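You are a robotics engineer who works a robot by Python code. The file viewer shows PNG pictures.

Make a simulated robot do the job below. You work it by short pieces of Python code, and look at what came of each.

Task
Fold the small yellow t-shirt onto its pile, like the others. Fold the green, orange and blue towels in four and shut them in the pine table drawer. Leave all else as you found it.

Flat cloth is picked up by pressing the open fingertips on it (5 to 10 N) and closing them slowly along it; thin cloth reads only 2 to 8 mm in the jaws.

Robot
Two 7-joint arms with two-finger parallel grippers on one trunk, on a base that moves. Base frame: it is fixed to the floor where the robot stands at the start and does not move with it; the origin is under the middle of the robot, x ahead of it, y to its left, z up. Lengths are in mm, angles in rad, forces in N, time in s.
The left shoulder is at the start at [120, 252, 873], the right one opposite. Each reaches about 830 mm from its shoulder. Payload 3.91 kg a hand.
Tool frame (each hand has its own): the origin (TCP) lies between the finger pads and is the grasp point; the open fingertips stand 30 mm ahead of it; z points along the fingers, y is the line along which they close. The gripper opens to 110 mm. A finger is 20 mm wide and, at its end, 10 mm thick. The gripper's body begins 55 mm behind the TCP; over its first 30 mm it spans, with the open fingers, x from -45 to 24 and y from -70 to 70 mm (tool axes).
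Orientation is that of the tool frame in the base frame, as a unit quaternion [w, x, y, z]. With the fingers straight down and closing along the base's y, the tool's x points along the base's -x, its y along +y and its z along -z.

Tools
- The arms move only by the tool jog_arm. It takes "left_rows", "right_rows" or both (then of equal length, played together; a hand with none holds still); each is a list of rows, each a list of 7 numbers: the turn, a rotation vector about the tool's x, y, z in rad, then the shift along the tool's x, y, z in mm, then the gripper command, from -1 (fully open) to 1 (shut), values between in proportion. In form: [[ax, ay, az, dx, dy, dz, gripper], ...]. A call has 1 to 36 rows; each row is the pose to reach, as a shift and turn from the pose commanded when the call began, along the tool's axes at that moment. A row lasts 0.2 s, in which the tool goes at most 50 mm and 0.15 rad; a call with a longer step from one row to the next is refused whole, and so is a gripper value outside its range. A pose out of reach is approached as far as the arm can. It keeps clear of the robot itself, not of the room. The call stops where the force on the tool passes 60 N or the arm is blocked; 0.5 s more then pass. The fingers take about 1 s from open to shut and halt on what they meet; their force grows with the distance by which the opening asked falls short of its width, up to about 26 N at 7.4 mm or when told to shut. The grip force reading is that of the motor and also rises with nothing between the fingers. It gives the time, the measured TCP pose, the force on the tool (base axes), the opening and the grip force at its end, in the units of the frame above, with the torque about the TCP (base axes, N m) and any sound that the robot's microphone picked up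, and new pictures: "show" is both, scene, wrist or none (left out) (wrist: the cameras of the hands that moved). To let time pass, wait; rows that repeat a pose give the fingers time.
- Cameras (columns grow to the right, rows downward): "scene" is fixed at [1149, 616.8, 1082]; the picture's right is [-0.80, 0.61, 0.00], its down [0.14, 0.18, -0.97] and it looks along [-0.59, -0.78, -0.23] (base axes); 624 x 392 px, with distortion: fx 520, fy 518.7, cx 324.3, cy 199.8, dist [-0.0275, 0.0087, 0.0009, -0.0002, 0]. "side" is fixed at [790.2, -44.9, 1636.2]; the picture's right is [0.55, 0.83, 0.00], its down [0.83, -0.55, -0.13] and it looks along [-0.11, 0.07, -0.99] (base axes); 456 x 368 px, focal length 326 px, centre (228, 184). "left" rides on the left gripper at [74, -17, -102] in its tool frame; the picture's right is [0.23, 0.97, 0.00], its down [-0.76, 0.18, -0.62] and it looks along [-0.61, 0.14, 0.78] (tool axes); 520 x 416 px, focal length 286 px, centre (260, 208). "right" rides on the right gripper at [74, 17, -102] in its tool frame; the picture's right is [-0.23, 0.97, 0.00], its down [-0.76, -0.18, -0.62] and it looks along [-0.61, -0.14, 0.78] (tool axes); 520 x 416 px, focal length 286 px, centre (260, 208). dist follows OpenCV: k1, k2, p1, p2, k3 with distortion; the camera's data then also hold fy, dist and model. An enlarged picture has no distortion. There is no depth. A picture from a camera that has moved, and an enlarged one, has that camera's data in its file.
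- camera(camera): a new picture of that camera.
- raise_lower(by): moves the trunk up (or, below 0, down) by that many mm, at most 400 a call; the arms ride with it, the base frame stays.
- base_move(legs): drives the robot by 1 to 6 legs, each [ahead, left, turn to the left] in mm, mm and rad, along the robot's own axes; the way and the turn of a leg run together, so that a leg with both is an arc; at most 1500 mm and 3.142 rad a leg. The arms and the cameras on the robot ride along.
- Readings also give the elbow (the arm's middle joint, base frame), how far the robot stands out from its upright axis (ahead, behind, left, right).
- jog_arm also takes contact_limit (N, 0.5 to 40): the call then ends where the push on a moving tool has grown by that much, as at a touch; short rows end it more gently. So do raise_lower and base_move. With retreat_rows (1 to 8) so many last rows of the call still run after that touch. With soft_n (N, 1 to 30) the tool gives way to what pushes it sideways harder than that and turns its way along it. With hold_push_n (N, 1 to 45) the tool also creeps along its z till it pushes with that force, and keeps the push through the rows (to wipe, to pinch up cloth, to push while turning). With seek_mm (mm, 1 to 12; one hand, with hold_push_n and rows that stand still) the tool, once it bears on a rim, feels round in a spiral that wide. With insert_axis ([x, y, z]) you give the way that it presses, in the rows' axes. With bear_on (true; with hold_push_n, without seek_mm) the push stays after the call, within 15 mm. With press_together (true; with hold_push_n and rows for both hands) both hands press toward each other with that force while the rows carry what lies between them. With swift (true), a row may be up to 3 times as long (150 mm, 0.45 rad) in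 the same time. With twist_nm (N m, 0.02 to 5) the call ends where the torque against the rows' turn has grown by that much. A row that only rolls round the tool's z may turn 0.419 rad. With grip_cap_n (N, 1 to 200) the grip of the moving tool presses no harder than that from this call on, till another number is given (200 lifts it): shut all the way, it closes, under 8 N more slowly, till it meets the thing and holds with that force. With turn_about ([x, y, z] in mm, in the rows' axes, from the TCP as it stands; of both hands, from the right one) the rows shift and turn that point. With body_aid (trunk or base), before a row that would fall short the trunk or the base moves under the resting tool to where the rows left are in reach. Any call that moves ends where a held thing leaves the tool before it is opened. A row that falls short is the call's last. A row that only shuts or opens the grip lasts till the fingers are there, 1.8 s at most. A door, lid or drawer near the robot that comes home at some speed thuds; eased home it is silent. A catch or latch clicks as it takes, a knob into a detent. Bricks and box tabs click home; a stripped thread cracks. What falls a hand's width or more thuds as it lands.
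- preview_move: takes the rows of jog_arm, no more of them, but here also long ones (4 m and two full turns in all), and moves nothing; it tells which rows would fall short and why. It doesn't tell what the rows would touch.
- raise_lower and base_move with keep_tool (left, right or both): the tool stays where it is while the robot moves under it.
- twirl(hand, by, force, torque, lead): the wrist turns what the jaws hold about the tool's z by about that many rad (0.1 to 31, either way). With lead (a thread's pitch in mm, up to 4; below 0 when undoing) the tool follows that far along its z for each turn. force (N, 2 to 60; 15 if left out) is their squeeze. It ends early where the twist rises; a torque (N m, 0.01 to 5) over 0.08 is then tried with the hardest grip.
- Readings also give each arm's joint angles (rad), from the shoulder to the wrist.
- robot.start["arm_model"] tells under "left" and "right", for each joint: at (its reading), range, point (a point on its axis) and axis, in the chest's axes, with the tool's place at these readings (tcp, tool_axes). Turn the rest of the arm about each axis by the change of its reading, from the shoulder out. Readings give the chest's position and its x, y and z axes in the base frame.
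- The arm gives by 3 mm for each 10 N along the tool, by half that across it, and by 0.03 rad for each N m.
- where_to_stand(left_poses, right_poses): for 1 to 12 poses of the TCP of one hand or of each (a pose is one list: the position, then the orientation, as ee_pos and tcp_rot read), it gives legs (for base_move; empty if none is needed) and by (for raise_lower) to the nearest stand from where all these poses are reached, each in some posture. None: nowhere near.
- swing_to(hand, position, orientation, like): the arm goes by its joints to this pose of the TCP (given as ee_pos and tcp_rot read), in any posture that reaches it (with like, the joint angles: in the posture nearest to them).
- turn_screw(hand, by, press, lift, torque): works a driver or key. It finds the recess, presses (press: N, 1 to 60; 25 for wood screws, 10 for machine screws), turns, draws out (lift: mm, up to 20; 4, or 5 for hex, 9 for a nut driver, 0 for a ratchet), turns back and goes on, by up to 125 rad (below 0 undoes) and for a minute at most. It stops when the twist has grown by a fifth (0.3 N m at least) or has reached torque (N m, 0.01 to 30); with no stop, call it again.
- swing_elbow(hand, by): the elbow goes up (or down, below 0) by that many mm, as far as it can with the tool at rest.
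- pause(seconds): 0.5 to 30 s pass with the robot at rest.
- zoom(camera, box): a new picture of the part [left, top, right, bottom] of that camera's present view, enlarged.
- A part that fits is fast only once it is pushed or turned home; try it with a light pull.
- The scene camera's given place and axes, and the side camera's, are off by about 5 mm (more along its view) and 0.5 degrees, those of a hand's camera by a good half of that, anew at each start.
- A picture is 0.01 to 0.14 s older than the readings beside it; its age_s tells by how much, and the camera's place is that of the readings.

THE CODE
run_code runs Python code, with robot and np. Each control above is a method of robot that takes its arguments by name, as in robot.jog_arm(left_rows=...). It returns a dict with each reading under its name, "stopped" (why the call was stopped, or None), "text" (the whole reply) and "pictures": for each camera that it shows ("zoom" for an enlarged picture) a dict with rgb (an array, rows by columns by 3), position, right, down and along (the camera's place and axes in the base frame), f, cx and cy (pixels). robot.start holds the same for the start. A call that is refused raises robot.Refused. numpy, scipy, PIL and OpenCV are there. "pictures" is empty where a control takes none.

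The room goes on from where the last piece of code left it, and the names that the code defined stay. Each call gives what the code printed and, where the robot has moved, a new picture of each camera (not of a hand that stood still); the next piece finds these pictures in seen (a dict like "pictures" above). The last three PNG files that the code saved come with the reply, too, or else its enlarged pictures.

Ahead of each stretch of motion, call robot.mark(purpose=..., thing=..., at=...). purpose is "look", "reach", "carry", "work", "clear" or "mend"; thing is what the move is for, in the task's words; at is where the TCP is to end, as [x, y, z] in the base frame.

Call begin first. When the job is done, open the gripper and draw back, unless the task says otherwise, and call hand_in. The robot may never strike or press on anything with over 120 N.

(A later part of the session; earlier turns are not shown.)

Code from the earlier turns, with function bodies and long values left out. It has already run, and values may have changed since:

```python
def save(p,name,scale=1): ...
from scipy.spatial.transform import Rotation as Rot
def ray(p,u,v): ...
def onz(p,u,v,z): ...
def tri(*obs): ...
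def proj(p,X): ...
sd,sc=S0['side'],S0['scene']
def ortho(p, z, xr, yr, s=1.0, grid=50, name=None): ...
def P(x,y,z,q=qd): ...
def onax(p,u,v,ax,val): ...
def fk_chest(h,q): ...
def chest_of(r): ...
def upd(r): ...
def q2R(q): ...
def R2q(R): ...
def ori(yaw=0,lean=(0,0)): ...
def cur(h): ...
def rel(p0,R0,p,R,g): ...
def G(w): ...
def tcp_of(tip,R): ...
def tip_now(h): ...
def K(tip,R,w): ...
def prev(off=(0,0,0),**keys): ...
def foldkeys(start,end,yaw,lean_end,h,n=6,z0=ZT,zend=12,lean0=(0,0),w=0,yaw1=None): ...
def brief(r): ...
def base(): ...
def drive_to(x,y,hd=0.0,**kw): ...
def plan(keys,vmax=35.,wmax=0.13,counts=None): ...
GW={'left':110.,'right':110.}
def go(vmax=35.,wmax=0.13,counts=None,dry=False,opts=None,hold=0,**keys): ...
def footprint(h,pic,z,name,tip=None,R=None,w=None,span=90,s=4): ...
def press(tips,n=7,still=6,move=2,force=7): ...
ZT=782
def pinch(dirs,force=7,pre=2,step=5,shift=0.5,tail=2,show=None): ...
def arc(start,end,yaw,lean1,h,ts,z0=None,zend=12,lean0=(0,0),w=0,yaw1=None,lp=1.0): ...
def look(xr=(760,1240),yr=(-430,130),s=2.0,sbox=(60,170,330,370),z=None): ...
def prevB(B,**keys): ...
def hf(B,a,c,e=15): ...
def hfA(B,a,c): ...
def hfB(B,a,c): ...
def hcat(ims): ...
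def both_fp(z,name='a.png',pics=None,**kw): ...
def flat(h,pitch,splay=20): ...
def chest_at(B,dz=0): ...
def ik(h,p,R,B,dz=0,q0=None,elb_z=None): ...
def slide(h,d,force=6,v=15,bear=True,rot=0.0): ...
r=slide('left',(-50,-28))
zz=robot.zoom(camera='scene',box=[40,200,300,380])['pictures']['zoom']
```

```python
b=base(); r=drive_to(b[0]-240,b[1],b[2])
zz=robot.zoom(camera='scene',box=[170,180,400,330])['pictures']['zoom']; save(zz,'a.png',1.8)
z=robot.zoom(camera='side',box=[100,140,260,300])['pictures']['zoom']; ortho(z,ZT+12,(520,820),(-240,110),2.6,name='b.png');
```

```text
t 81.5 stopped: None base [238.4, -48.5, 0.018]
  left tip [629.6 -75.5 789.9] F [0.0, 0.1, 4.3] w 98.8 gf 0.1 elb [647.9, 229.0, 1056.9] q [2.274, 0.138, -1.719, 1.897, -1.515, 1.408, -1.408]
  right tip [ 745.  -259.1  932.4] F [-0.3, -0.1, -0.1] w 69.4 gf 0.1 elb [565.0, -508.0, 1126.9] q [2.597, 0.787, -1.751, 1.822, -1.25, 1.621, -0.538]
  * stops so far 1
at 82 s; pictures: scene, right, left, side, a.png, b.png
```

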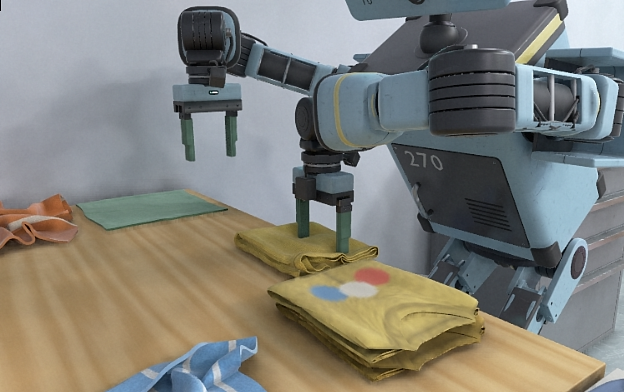

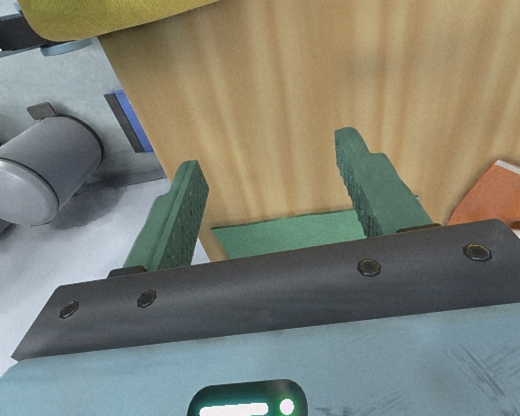

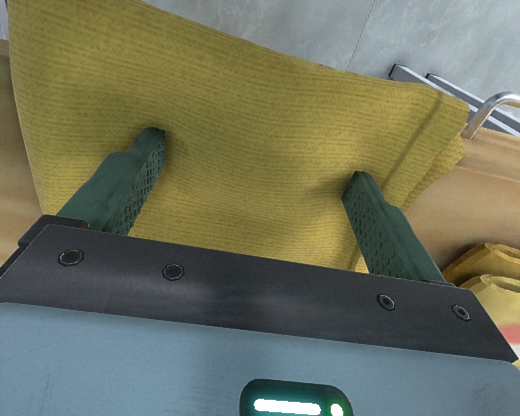

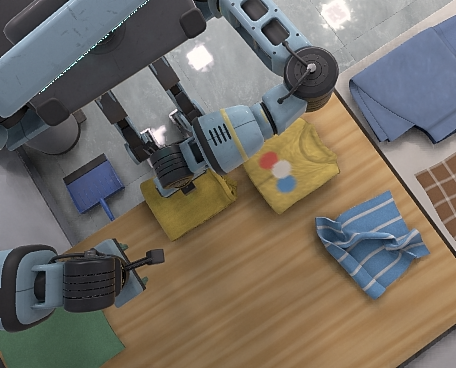

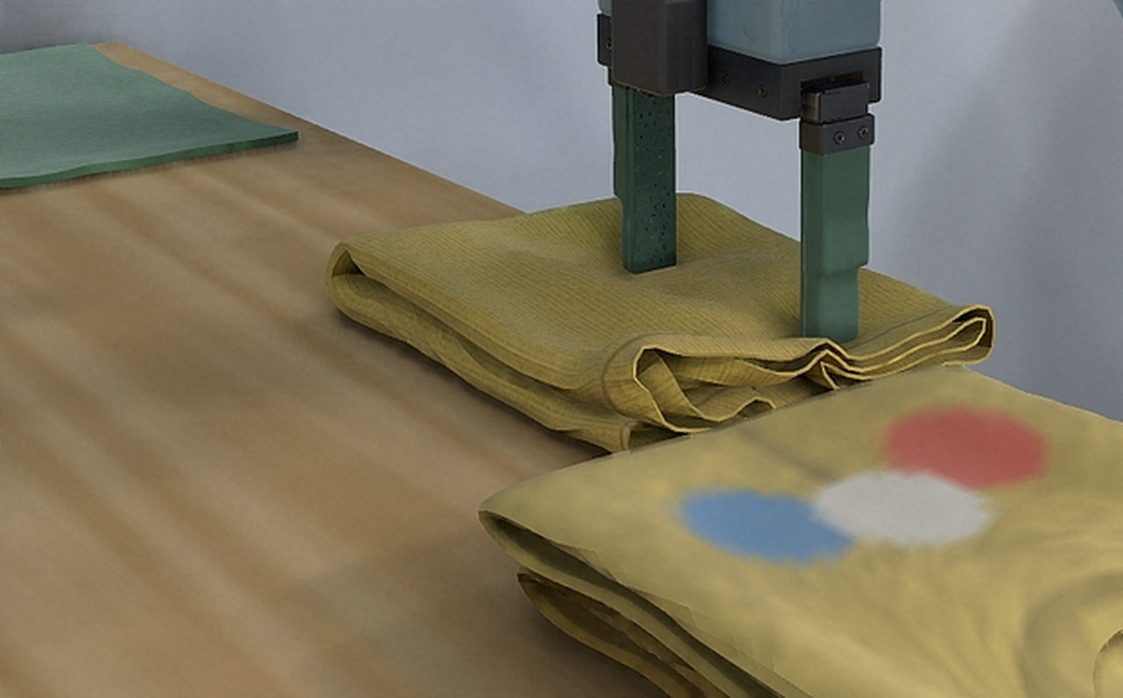

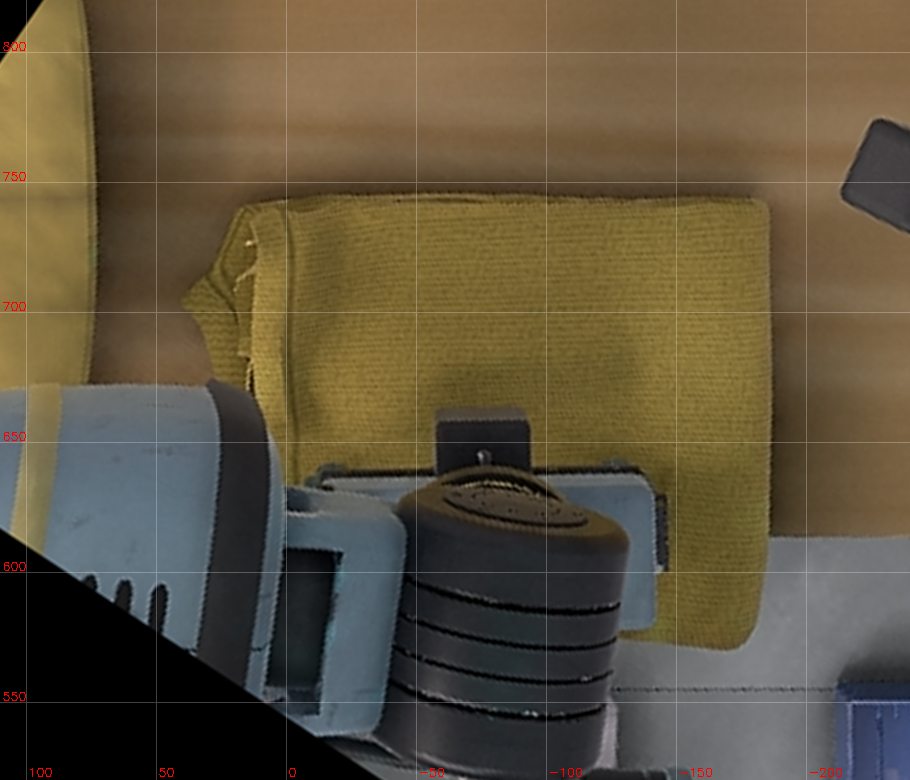

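```python
robot.mark(purpose='reach',thing='small yellow t-shirt: overhanging edge',at=[578,-8,815])
r=go(wmax=0.145,left=[K([632,-72,ZT+60],ori(185),98),K([720,10,ZT+190],flat('left',15),90)],right=[K([745,-255,ZT+155],ori(90,(2,2)),72),K([735,-200,ZT+190],flat('right',15),90)])
r=drive_to(22,-50,0.0)
r=brief(robot.raise_lower(by=-125)); print(r['chest position'],r['chest axes'])
Lk=[K([575,-8,795],flat('left',60),90),K([624,-8,784],flat('left',60),90),K([601,-8,801],flat('left',60),32)]
Rk=[K([575,-160,795],flat('right',60),90),K([624,-160,784],flat('right',60),90),K([601,-160,801],flat('right',60),32)]
print(prev(left=Lk,right=Rk))
```

```text
t 84.8 stopped: None base [237.9, -48.5, 0.018]
  left tip [720.4   9.9 971.8] F [0.4, -0.1, 0.1] w 89.7 gf 0.1 elb [584.1, 379.2, 1123.0] q [2.508, 0.614, -1.503, 1.986, -1.389, 1.299, -0.215]
  right tip [ 734.8 -200.5  971.4] F [-0.8, 0.3, -0.6] w 88.5 gf 0.1 elb [535.8, -541.0, 1114.2] q [2.58, 0.925, -1.597, 2.044, -1.304, 1.304, -0.452]
  * left joints allow a turn about the tool's z of [2.793, -3.316]
  * right joints allow a turn about the tool's z of [3.491, -2.443]
  * stops so far 1
t 86.9 stopped: None base [21.3, -46.7, -0.004]
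  left tip [506.9  -1.3 972.1] F [-0.2, -0.5, -0.3] w 89.7 gf 0.0 elb [380.0, 371.1, 1124.1] q [2.508, 0.614, -1.503, 1.988, -1.391, 1.299, -0.216]
  right tip [ 516.2 -211.7  971.6] F [-0.3, 0.2, -0.4] w 88.5 gf 0.0 elb [309.8, -546.9, 1114.0] q [2.58, 0.923, -1.597, 2.042, -1.302, 1.306, -0.452]
  * stops so far 1
t 89.0 stopped: None base [20.9, -46.7, -0.004]
  left tip [ 5.059e+02 -5.000e-01  8.482e+02] F [0.2, 0.3, -0.2] w 89.7 gf 0.0 elb [436.9, 350.9, 906.2] q [2.269, 0.536, -1.044, 2.087, -1.567, 1.656, -0.101]
  right tip [ 515.3 -211.2  847.6] F [-0.4, 0.3, -0.5] w 88.5 gf 0.1 elb [372.9, -532.1, 886.9] q [2.169, 0.841, -0.902, 2.145, -1.48, 1.7, -0.307]
  * stops so far 1
[119.7, -46.7, 910.9] [[0.7513, -0.0035, -0.6599], [0.0045, 1.0, -0.0001], [0.6599, -0.0029, 0.7513]]
every row is in reach
at 89 s; pictures: scene, right, left, side
```

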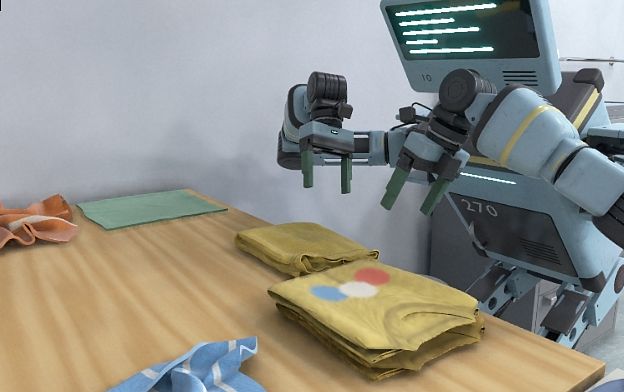

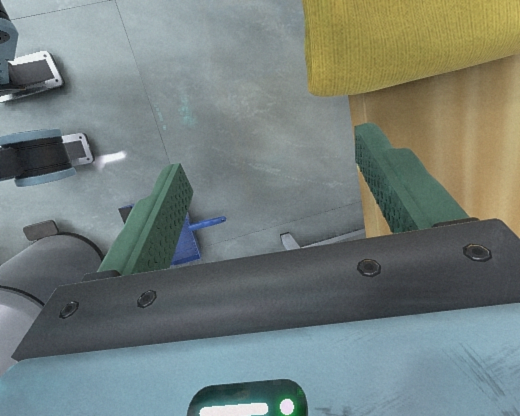

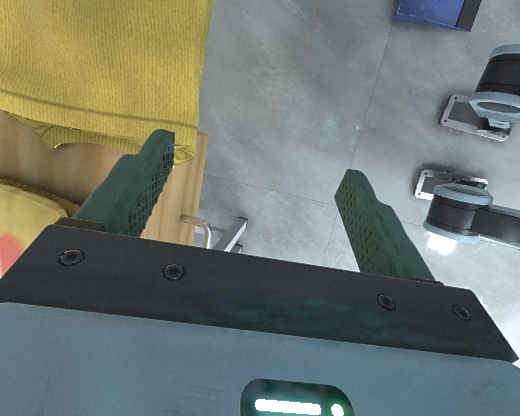

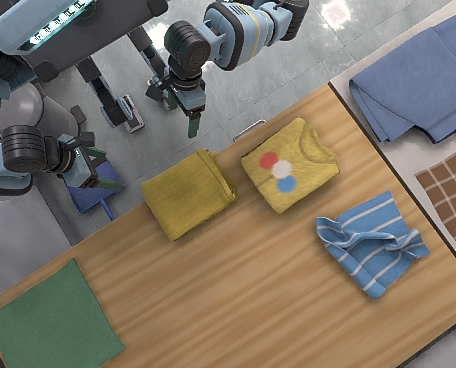

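```python
r=go(wmax=0.13,left=[K([545,-8,822],flat('left',42),90),K([580,-8,792],flat('left',60),90)],right=[K([548,-170,822],flat('right',42),90),K([580,-160,792],flat('right',60),90)])
zz=robot.zoom(camera='scene',box=[220,170,420,310])['pictures']['zoom']; save(zz,'a.png',1.8)
z=robot.zoom(camera='side',box=[100,110,260,270])['pictures']['zoom']; ortho(z,ZT+12,(500,800),(-240,110),2.6,name='b.png');
```

```text
t 90.9 stopped: None base [21.0, -46.7, -0.004]
  left tip [581.   -8.7 790.7] F [-0.4, 1.4, 0.7] w 89.7 gf 0.1 elb [421.9, 370.0, 844.8] q [2.087, 0.609, -1.379, 2.361, -2.679, 1.452, -0.072]
  right tip [ 580.5 -160.5  791.1] F [-1.2, -0.1, -1.1] w 88.5 gf 0.0 elb [357.9, -531.2, 810.2] q [1.868, 0.845, -1.127, 2.447, -2.618, 1.33, -0.279]
  * left joints allow a turn about the tool's z of [3.665, -3.491]
  * right joints allow a turn about the tool's z of [4.189, -3.491]
  * stops so far 1
at 91 s; pictures: scene, right, left, side, a.png, b.png
```

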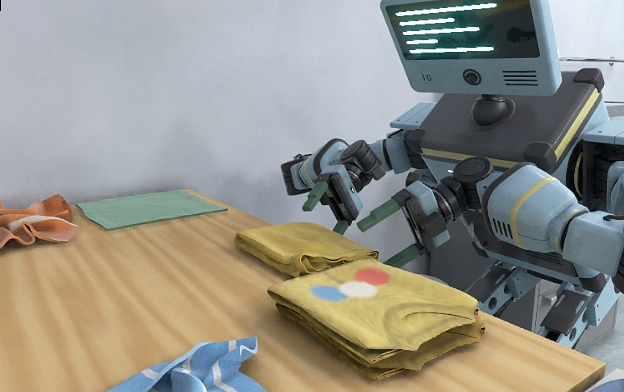

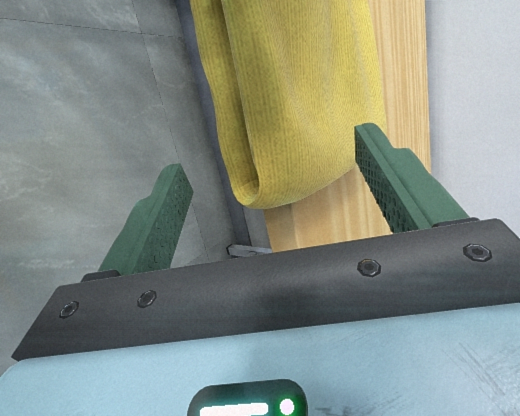

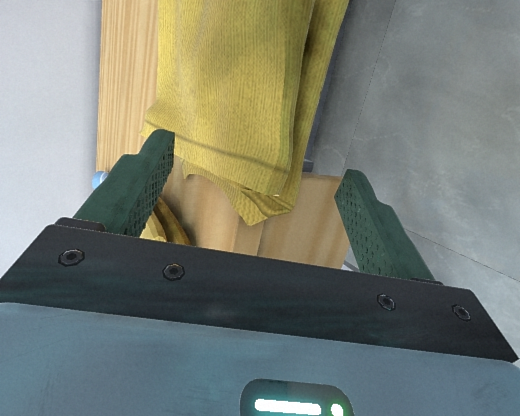

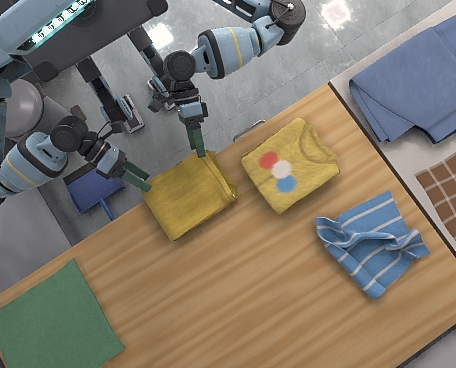

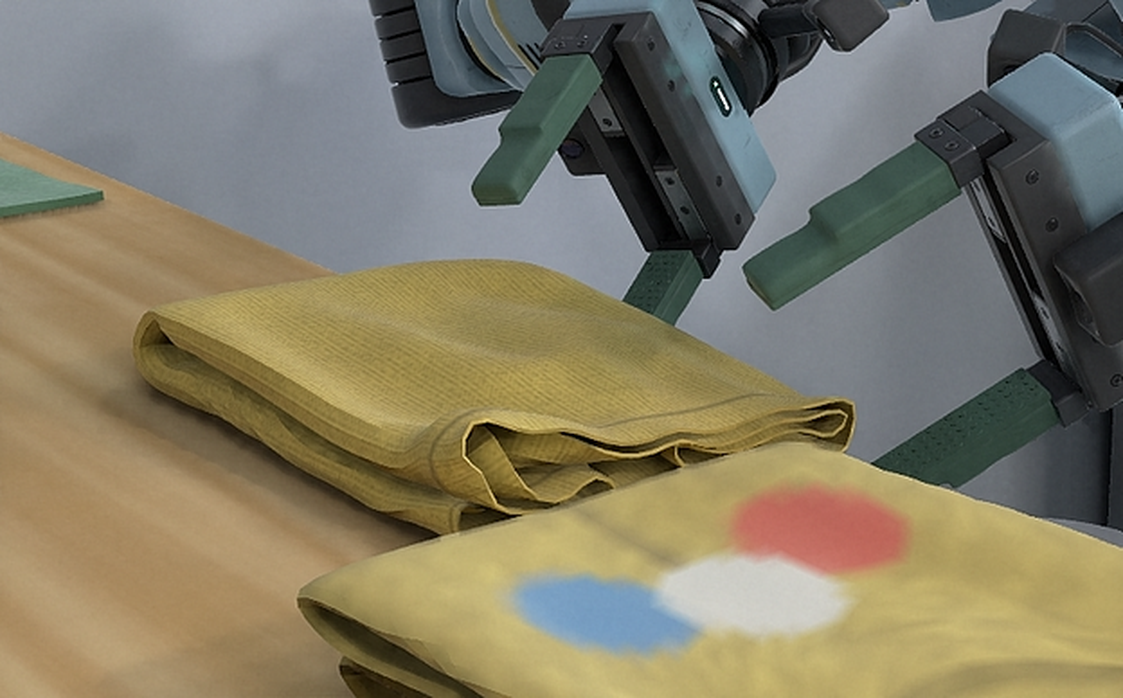

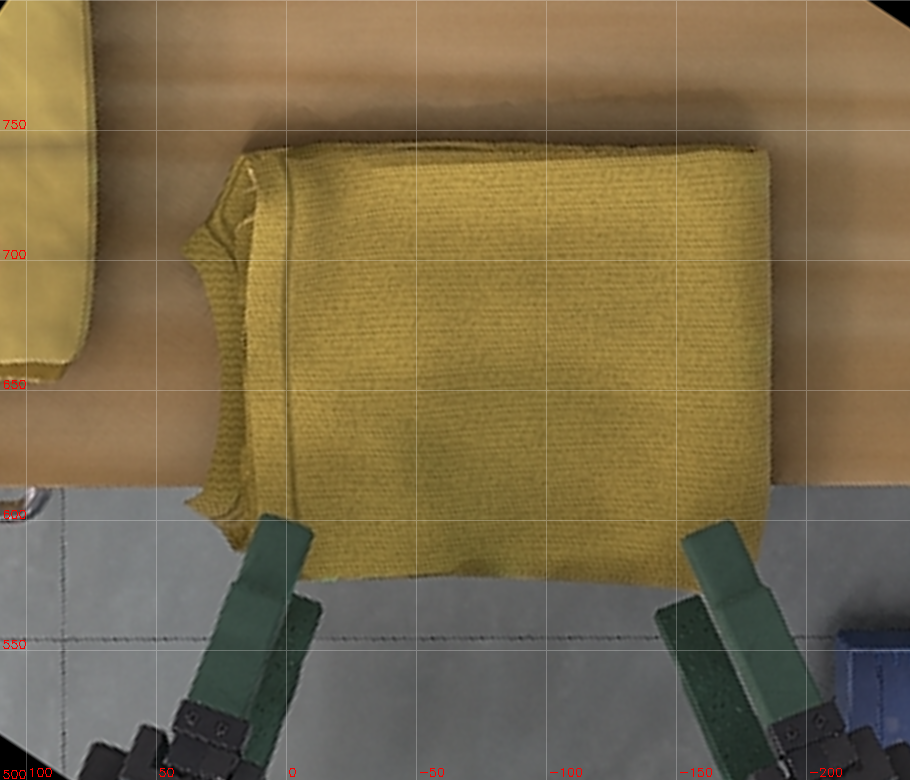

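```python
sdn=seen['side']
def pix(p,X): return proj(p,X)[0]
print('L neck tip',tri((seen['left'],248,227),(sdn,*pix(sdn,[607,39,ZT+12]))))
print('L shoulder corner',tri((seen['left'],291,210),(sdn,*pix(sdn,[589,20,ZT+12]))))
for uv in ((322,100),(335,50),(305,165)): print('L bottom',onax(seen['left'],*uv,0,576),onax(seen['left'],*uv,0,585))
for uv in ((215,120),(228,170),(200,50)): print('R bottom',onax(seen['right'],*uv,0,574),onax(seen['right'],*uv,0,585))
print('table edge L',onz(seen['left'],235,245,ZT-1),'R',onz(seen['right'],300,240,ZT-1),onz(seen['right'],296,215,ZT-1))
print(tip_now('left'),tip_now('right'))
```

```text
L neck tip (array([602.8,  40.2, 773.2]), [0.9, 0.9])
L shoulder corner (array([581.3,  20.7, 759.2]), [2.1, 2.1])
L bottom [576.  -46.9 763.1] [585. -48. 754.]
L bottom [576.  -71.1 763.3] [585.  -74.  754.2]
L bottom [576.  -11.5 763. ] [585.   -9.8 753.9]
R bottom [ 574.  -134.5  772.6] [ 585.  -134.1  762.3]
R bottom [ 574.  -161.4  772.9] [ 585.  -163.6  762.5]
R bottom [ 574.  -101.5  774.4] [585.  -98.  764.2]
table edge L [602.40612499  51.79546363 781.        ] R [ 620.61493876 -226.79524842  781.        ] [ 621.65038092 -207.6967486   781.        ]
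[580.96404582  -8.71574309 790.68620866] [ 580.53770956 -160.53750293  791.12121992]
at 91 s; pictures: none, as the robot has not moved
```

```python
def lowtip(x,z,w,y,h,pitch=60,dz=0):
    a=np.radians(90-pitch); return K([x+w/2*np.sin(a),y,z+dz+w/2*np.cos(a)],flat(h,pitch),w)
seq=[(566,735,100),(598,735,100),(596,750,85),(589,768,62),(594,787,40),(602,791,28)]
robot.mark(purpose='reach',thing='small yellow t-shirt: overhanging edge',at=[585,-10,817])
Lk=[lowtip(x,z,w,-19,'left') for x,z,w in seq]; Rk=[lowtip(x,z,w,-153,'right',dz=d) for (x,z,w),d in zip(seq,(5,5,5,3,0,0))]
Lk.append((Lk[-1][0],Lk[-1][1],0)); Rk.append((Rk[-1][0],Rk[-1][1],0))
r=go(counts=[2,3,2,2,2,2,3],hold=1,left=Lk,right=Rk)
zz=robot.zoom(camera='scene',box=[220,170,420,310])['pictures']['zoom']; save(zz,'a.png',1.8)
z=robot.zoom(camera='side',box=[100,110,260,270])['pictures']['zoom']; ortho(z,ZT+20,(500,800),(-240,110),2.6,name='b.png');
```

```text
t 95.1 stopped: None base [21.0, -46.7, -0.004]
  left tip [608.7 -18.1 803.2] F [-0.4, 1.1, 0.4] w 7.3 gf 22.5 elb [429.1, 360.1, 852.2] q [2.117, 0.574, -1.363, 2.258, -2.648, 1.403, -0.105]
  right tip [ 609.3 -151.9  803.1] F [-1.2, -0.3, -1.5] w 7.6 gf 24.5 elb [373.9, -517.1, 817.1] q [1.92, 0.787, -1.129, 2.344, -2.585, 1.316, -0.312]
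  * left_mean force [-0.41, 1.1, 0.63]
  * right_mean force [-1.24, -0.28, -1.59]
  * left joints allow a turn about the tool's z of [3.665, -3.665]
  * right joints allow a turn about the tool's z of [4.189, -3.491]
  * stops so far 1
at 95 s; pictures: scene, right, left, side, a.png, b.png
```

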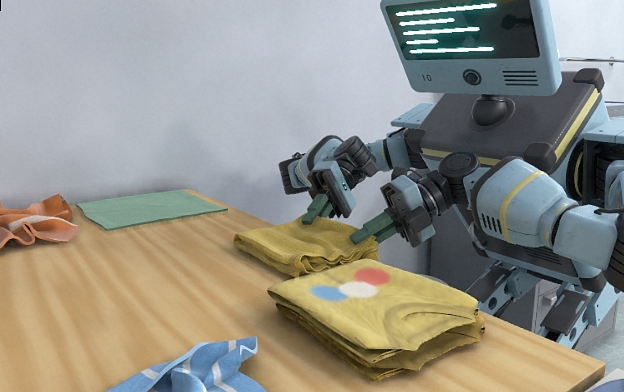

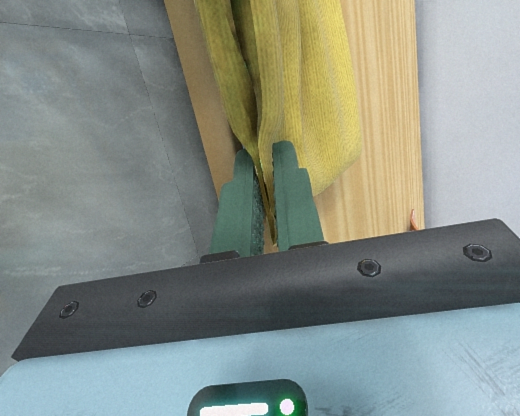

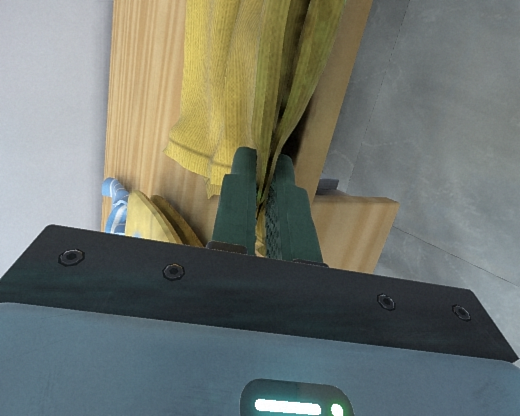

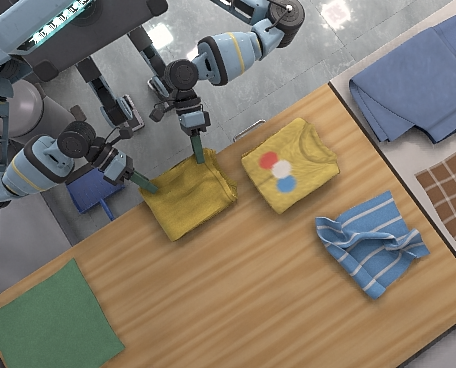

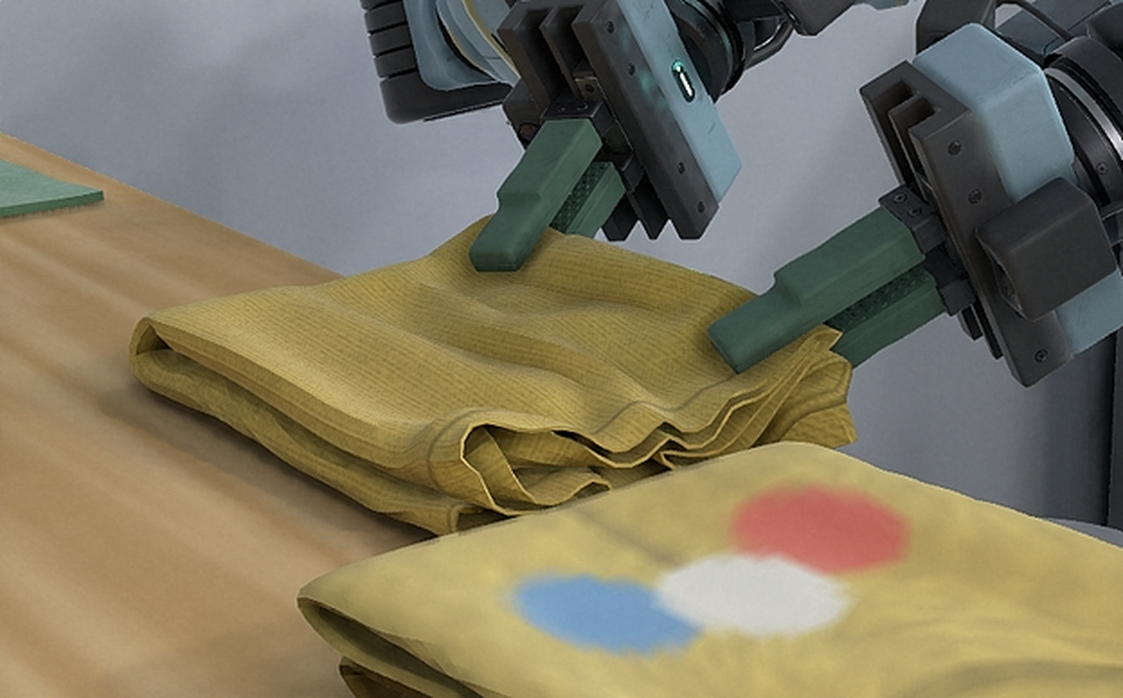

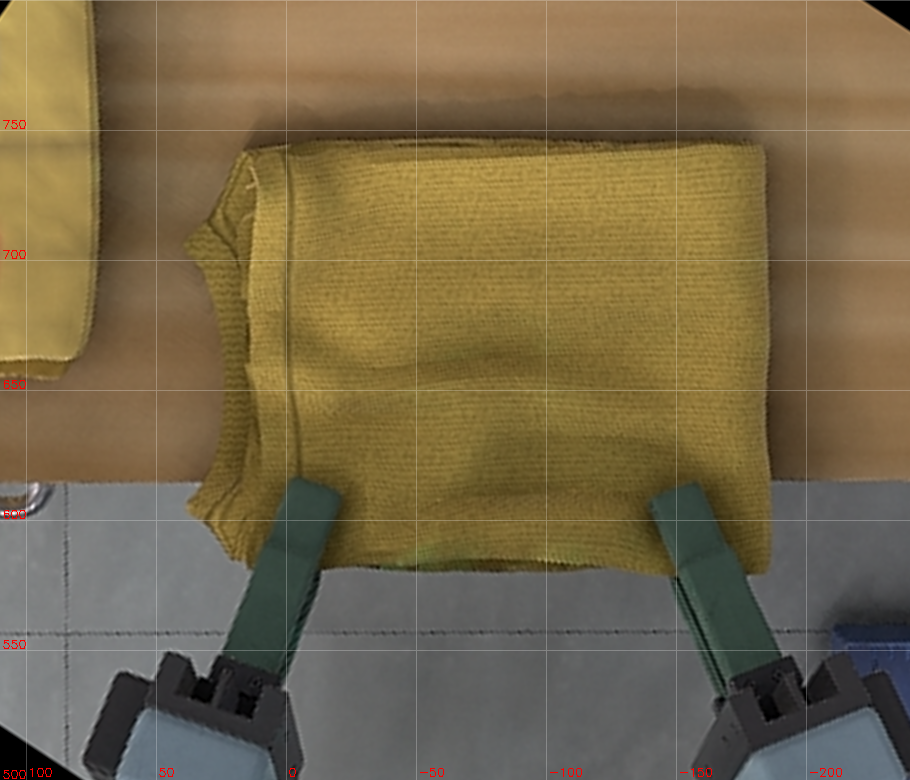

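```python
robot.mark(purpose='carry',thing='small yellow t-shirt: turn it over onto its pile',at=[825,160,870])
seq=[(609,830,52),(628,880,32),(660,915,12)]
r=go(vmax=22,left=[K([x,-18,z],flat('left',p),0) for x,z,p in seq],right=[K([x,-153,z],flat('right',p),0) for x,z,p in seq])
if r and not r['stopped']:
    r=brief(robot.raise_lower(by=115))
zz=robot.zoom(camera='scene',box=[170,50,450,310])['pictures']['zoom']; save(zz,'a.png',1.8)
```

```text
t 97.2 stopped: None base [21.0, -46.7, -0.004]
  left tip [660.2 -18.5 914.9] F [0.2, -0.4, -0.5] w 7.1 gf 22.4 elb [458.1, 269.9, 959.9] q [2.443, 0.281, -1.094, 1.279, -1.562, 1.7, -0.571]
  right tip [ 659.6 -153.4  915.2] F [-0.6, 0.5, -0.6] w 7.3 gf 23.7 elb [446.1, -413.1, 937.8] q [2.368, 0.417, -0.974, 1.361, -1.59, 1.796, -0.648]
  * left joints allow a turn about the tool's z of [2.443, -3.491]
  * right joints allow a turn about the tool's z of [3.665, -2.269]
  * stops so far 1
t 99.2 stopped: None base [21.1, -46.7, -0.004]
  left tip [ 661.4  -18.5 1028.7] F [0.1, -0.7, -0.4] w 7.1 gf 21.6 elb [432.0, 255.0, 1083.8] q [2.349, 0.237, -1.133, 1.133, -1.567, 1.667, -0.67]
  right tip [ 660.7 -153.8 1028.5] F [-0.7, 0.2, -1.0] w 7.3 gf 24.1 elb [419.9, -401.1, 1067.1] q [2.295, 0.384, -1.044, 1.22, -1.583, 1.745, -0.744]
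  * stops so far 1
at 99 s; pictures: scene, right, left, side, a.png
```

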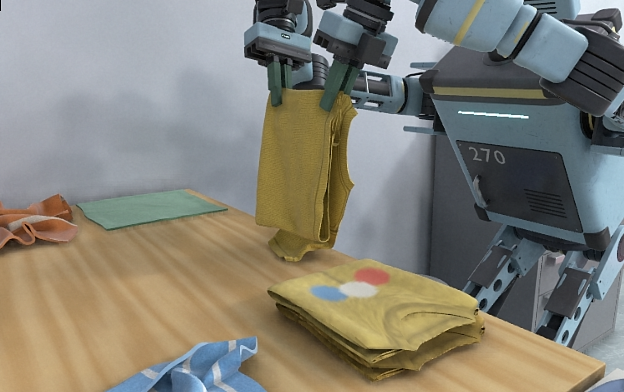

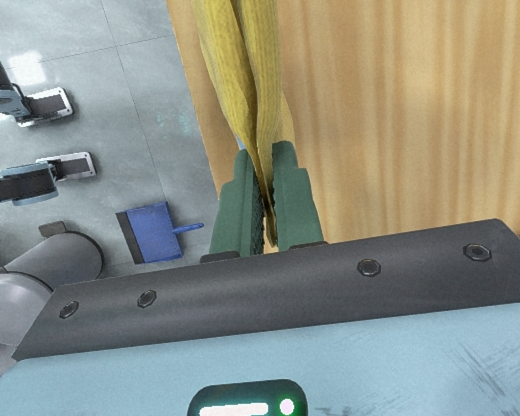

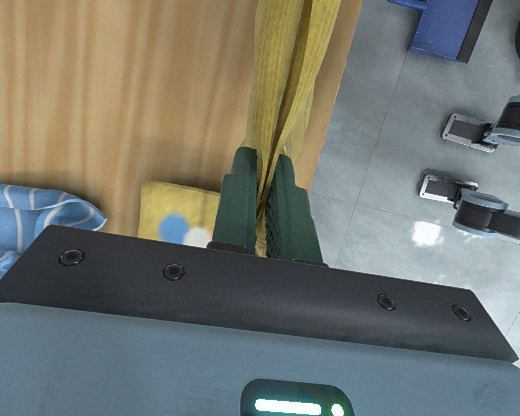

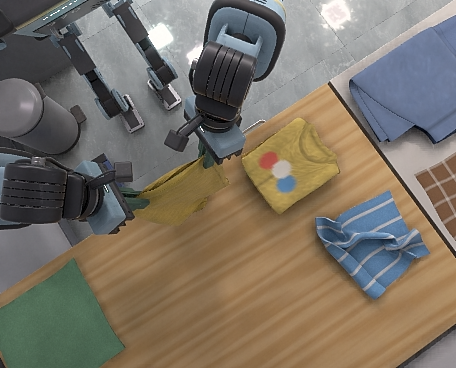

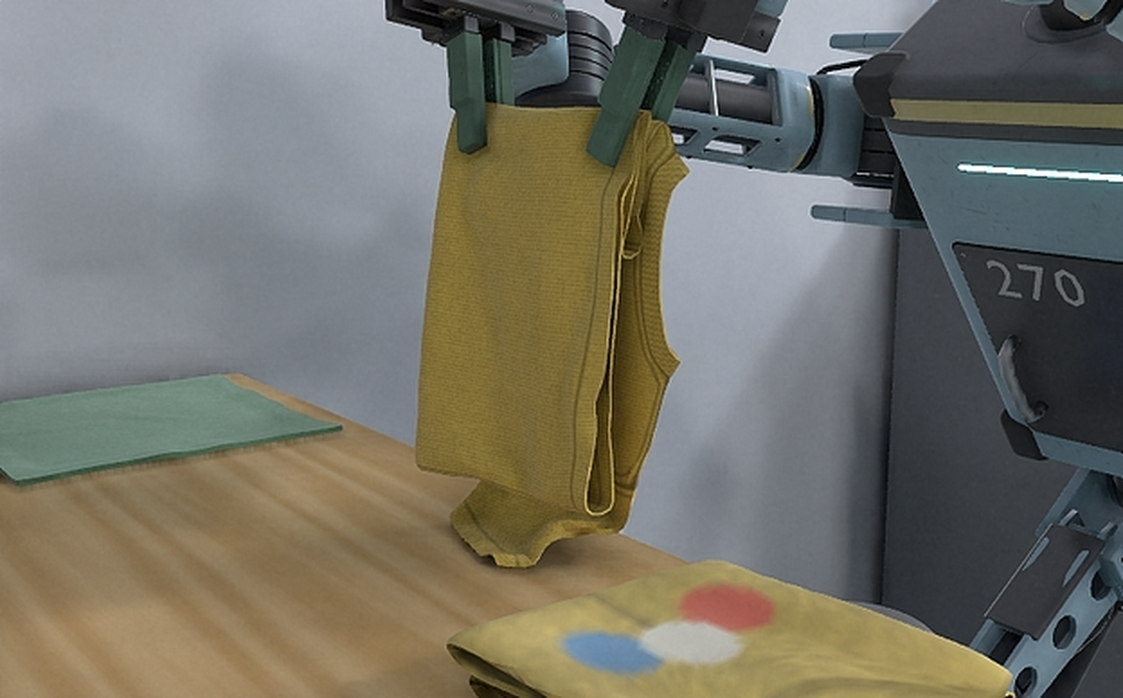

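```python
zz=robot.zoom(camera='scene',box=[245,180,365,275])['pictures']['zoom']; save(zz,'a.png',2)
z=robot.zoom(camera='side',box=[120,140,250,245])['pictures']['zoom']; save(z,'b.png',2.2)
for n,uv in {'hem corner':(321,244),'fold corner':(256,224),'cuff low':(296,261),'cuff end':(269,244),'shoulder':(333,249)}.items():
    print(n,[onax(sc,*uv,0,x) for x in (650,665,680)])
```

```text
hem corner [array([650. , -48.7, 813.8]), array([665. , -28.7, 821.8]), array([680. ,  -8.7, 829.9])]
fold corner [array([ 650. , -265.9,  800.1]), array([ 665. , -239.4,  808.6]), array([ 680. , -212.8,  817. ])]
cuff low [array([ 650. , -124.2,  762.1]), array([ 665. , -102. ,  771.7]), array([680. , -79.7, 781.3])]
cuff end [array([ 650. , -217.4,  770.5]), array([ 665. , -192.3,  779.8]), array([ 680. , -167.2,  789.2])]
shoulder [array([650. , -16.2, 813.6]), array([665. ,   2.8, 821.6]), array([680. ,  21.8, 829.7])]
at 101 s; pictures: a.png, b.png
```

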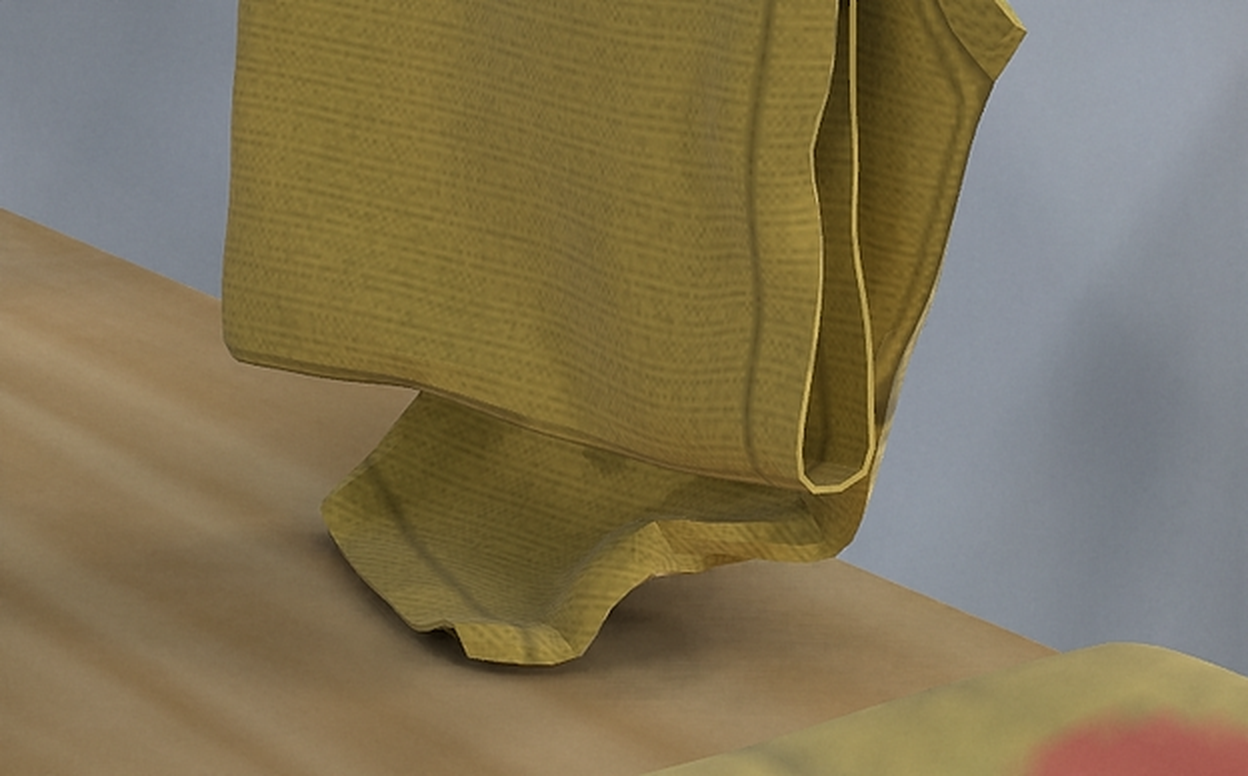

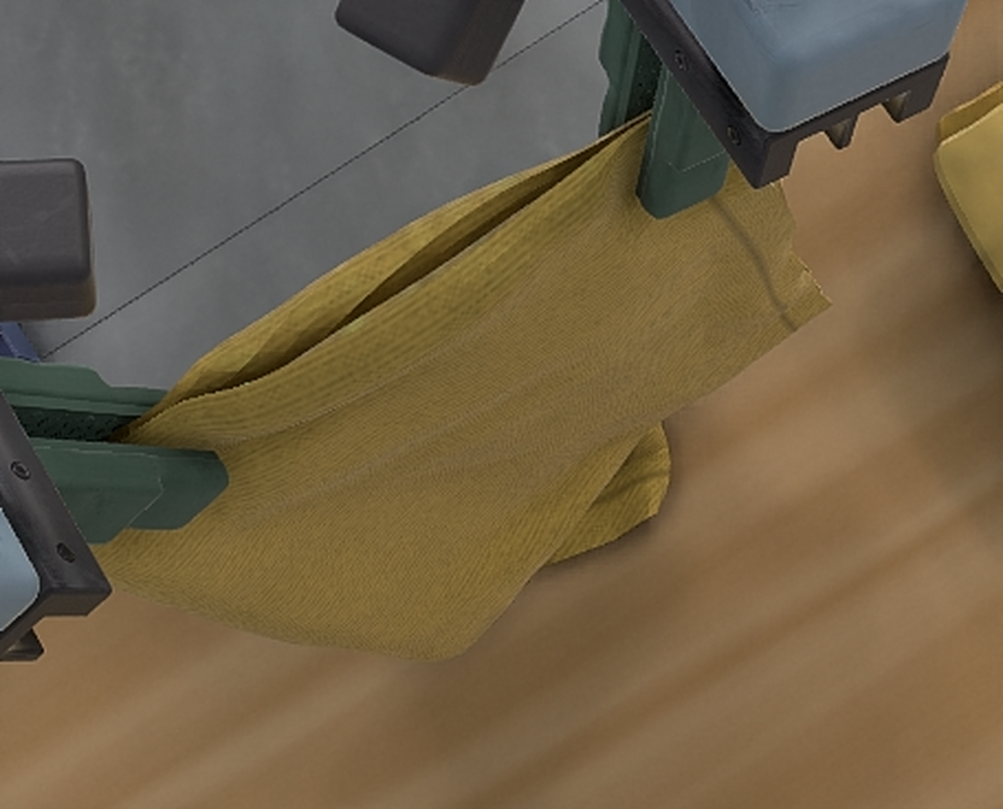

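```python
print('hem corner',tri((zz,835/2,490/2),(z,830/2.2,305/2.2)))
print('fold corner',tri((zz,235/2,358/2),(z,455/2.2,657/2.2)))
print('cuff',tri((zz,468/2,657/2),(z,657/2.2,515/2.2)))
print('neck low pt',onax(zz,1025/2,33/2,1,40),'shoulder',onax(zz,840/2,556/2,1,10),onax(zz,840/2,556/2,1,-10))
zz2=robot.zoom(camera='scene',box=[235,75,395,270])['pictures']['zoom']; save(zz2,'a.png',2.4)
print('top edge',onax(sc,300,89,0,655),'neck up',onax(sc,357,112,1,40))
```

```text
hem corner (array([688.9,  20.8, 844.9]), [4.4, 4.4])
fold corner (array([ 719.4, -140.8,  840.1]), [1.2, 1.2])
cuff (array([712.2, -64.4, 793.6]), [1.7, 1.7])
neck low pt [654.7  40.  930.9] shoulder [673.6  10.  826.9] [658.  -10.  818.5]
top edge [ 655.   -98.7 1068. ] neck up [ 651.1   40.  1037.1]
at 101 s; pictures: a.png
```

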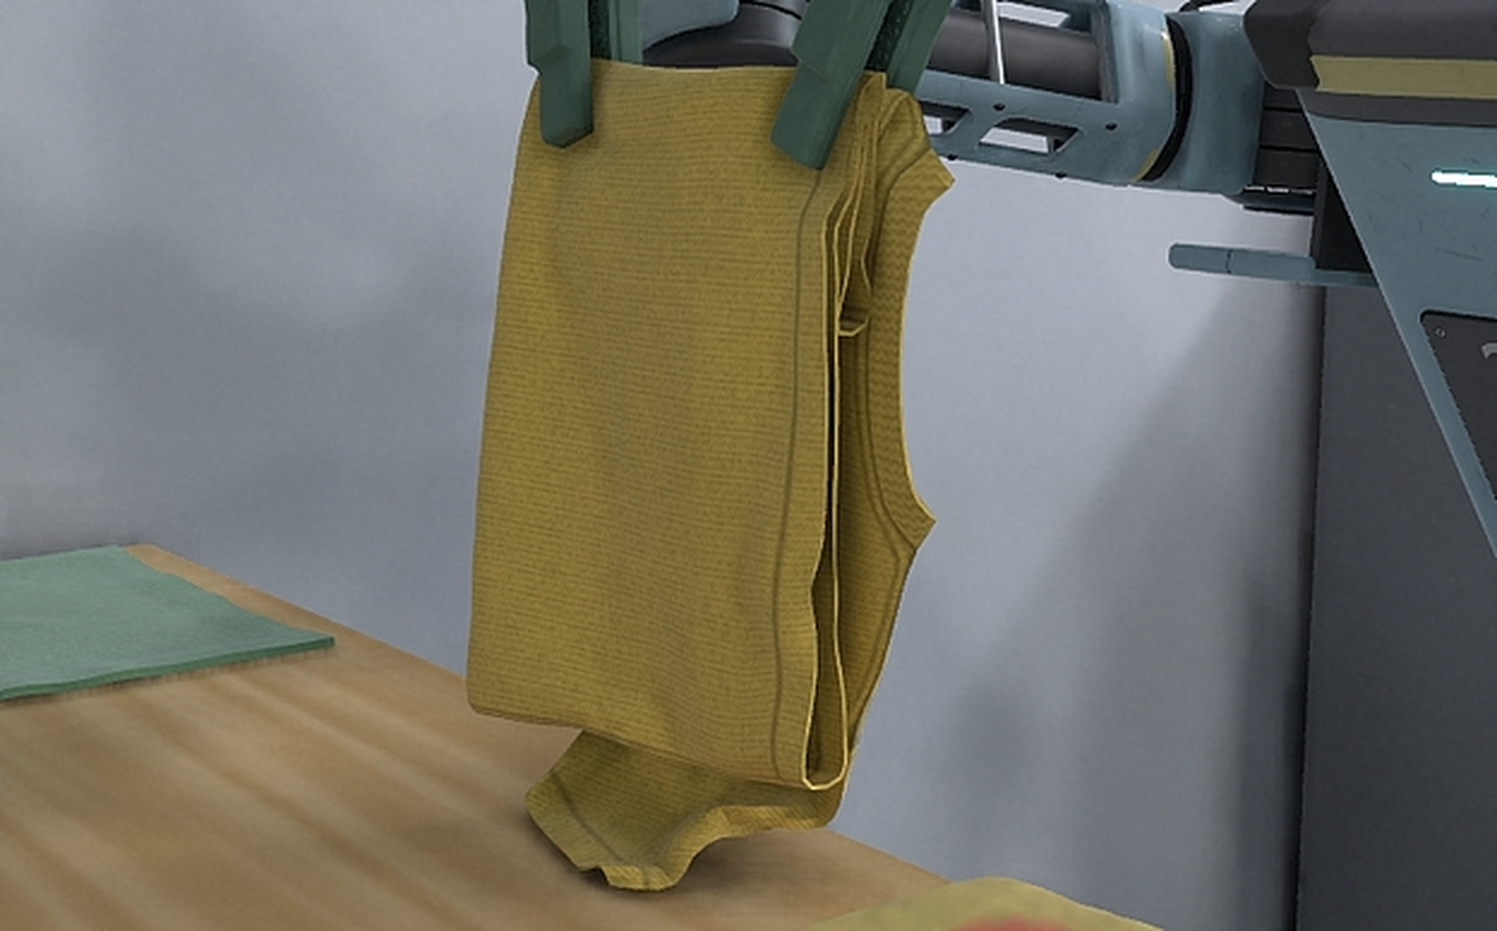

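```python
robot.mark(purpose='mend',thing='small yellow t-shirt: carry over the pile, to fold the loose flap under',at=[800,167,1175])
seq=[(630,1085,7),(525,1148,0)]
r=go(vmax=25,left=[K([x,-18,z],flat('left',p),0) for x,z,p in seq],right=[K([x,-153,z],flat('right',p),0) for x,z,p in seq])
if r and not r['stopped']:
    r=drive_to(300,204,0.0)
zz=robot.zoom(camera='scene',box=[170,0,500,392])['pictures']['zoom']; save(zz,'a.png',2.2)
```

```text
t 103.4 stopped: None base [21.0, -46.7, -0.004]
  left tip [ 524.9  -18.  1149.3] F [0.2, -0.5, -0.5] w 7.1 gf 21.6 elb [400.8, 265.1, 1166.0] q [2.613, 0.265, -1.122, 1.223, -1.15, 1.895, -0.349]
  right tip [ 525.1 -152.7 1149.4] F [-0.5, 0.4, -0.5] w 7.3 gf 23.9 elb [385.0, -417.0, 1157.9] q [2.608, 0.438, -1.131, 1.306, -1.101, 1.939, -0.422]
  * left joints allow a turn about the tool's z of [2.618, -3.491]
  * right joints allow a turn about the tool's z of [3.491, -2.618]
  * stops so far 1
t 106.5 stopped: None base [299.3, 205.7, -0.006]
  left tip [ 802.5  234.  1149.5] F [0.2, -0.1, -0.7] w 7.1 gf 21.8 elb [679.0, 517.2, 1166.1] q [2.613, 0.265, -1.124, 1.223, -1.15, 1.895, -0.351]
  right tip [ 802.8   99.5 1149.2] F [-0.2, 0.4, -0.3] w 7.3 gf 23.5 elb [662.0, -164.8, 1157.7] q [2.608, 0.438, -1.131, 1.306, -1.101, 1.939, -0.422]
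  * stops so far 1
at 107 s; pictures: scene, right, left, side, a.png
```

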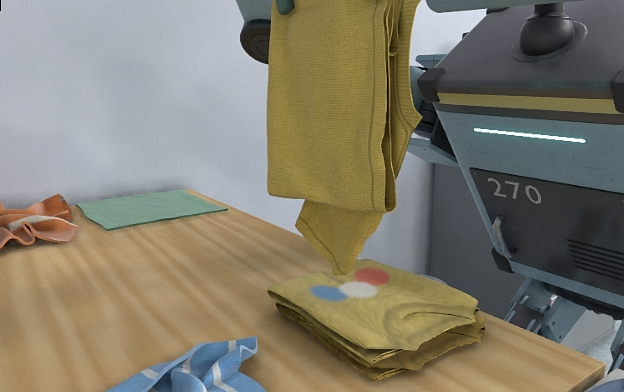

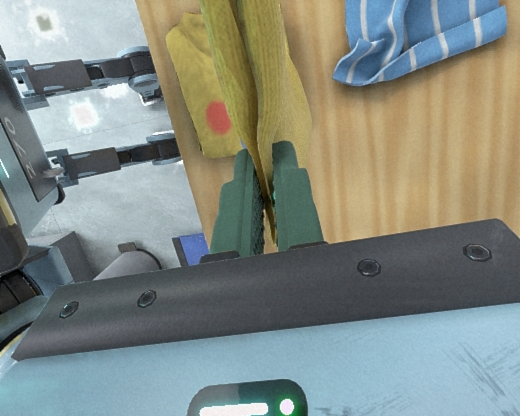

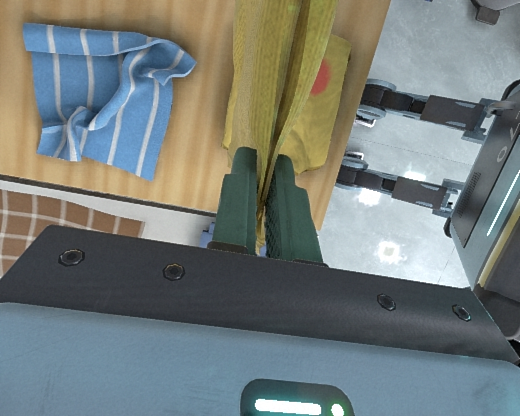

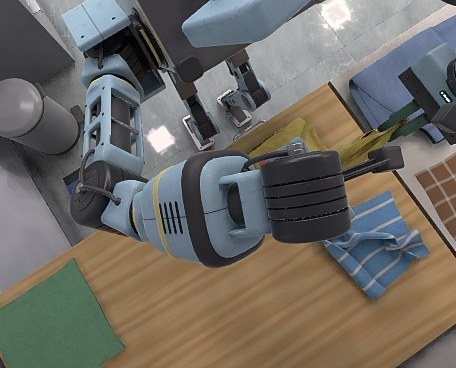

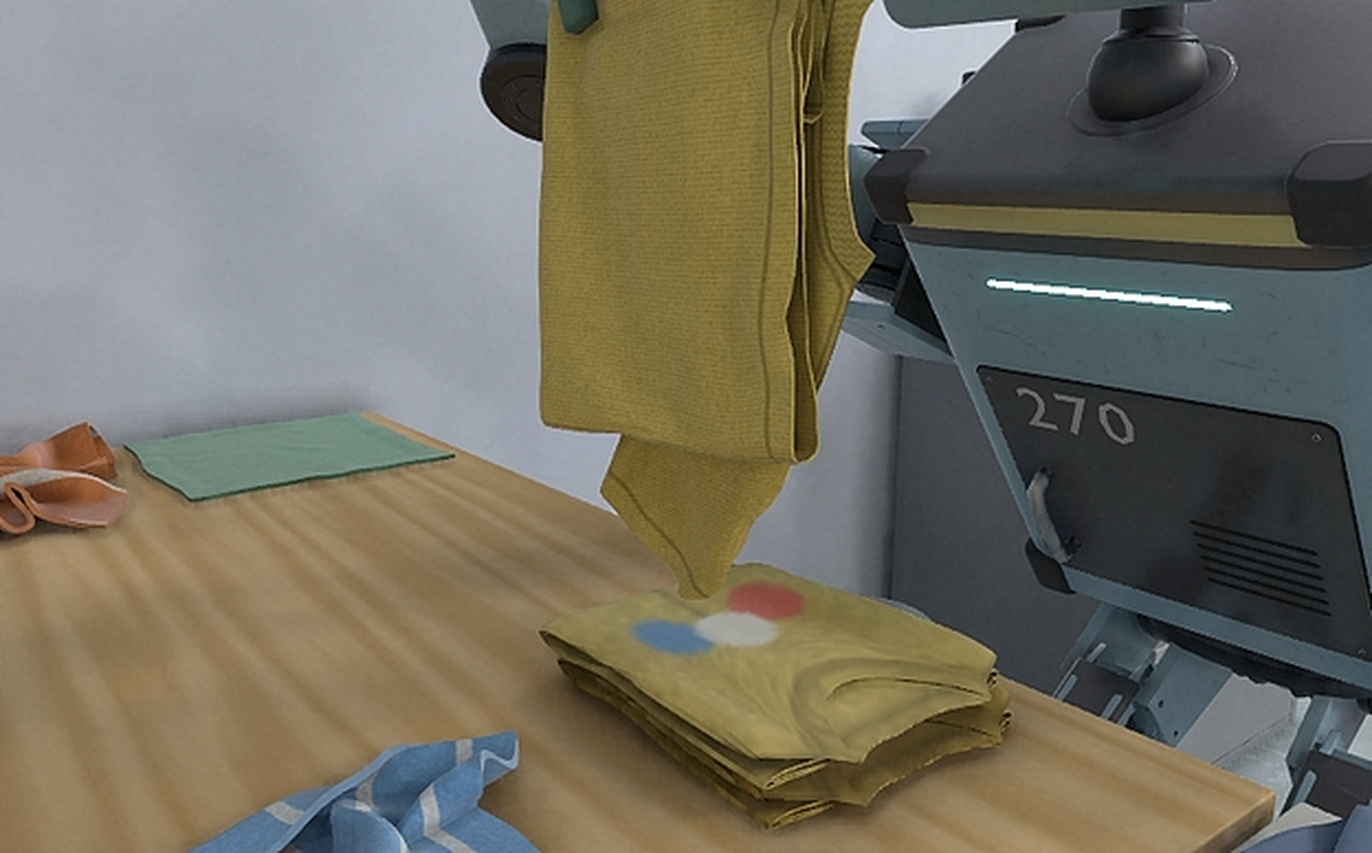

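```python
for n,uv in {'hem corner':(800,463),'fold corner':(542,422),'sleeve tip':(700,600),'sleeve low':(602,490),'armpit':(620,435),'neck':(874,258)}.items():
    print(n,[onax(zz,uv[0]/2.2,uv[1]/2.2,0,x) for x in (795,805,815,825)])
print('pile corners',[onz(zz,u/2.2,v/2.2,822).round() for u,v in ((541,632),(748,563),(995,660),(765,757))])
```

```text
hem corner [array([795. , 255.2, 953.3]), array([805. , 265.4, 956.9]), array([815. , 275.6, 960.6]), array([825. , 285.8, 964.2])]
fold corner [array([795. ,  25.9, 932.9]), array([805. ,  42.6, 937.1]), array([815. ,  59.3, 941.3]), array([825. ,  76. , 945.5])]
sleeve tip [array([795. , 183. , 863.7]), array([805. , 195.3, 869.9]), array([815. , 207.5, 876.1]), array([825. , 219.8, 882.2])]
sleeve low [array([795. ,  91.8, 903.7]), array([805. , 106.6, 908.7]), array([815. , 121.4, 913.7]), array([825. , 136.3, 918.8])]
armpit [array([795. , 110.6, 940.1]), array([805. , 124.9, 944.1]), array([815. , 139.2, 948.1]), array([825. , 153.5, 952.1])]
neck [array([ 795. ,  295.3, 1049.2]), array([ 805. ,  304.4, 1050.1]), array([ 815. ,  313.5, 1051. ]), array([ 825. ,  322.5, 1052. ])]
pile corners [array([834.,  83., 822.]), array([657.,  66., 822.]), array([654., 269., 822.]), array([827., 271., 822.])]
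at 107 s; pictures: none, as the robot has not moved
```

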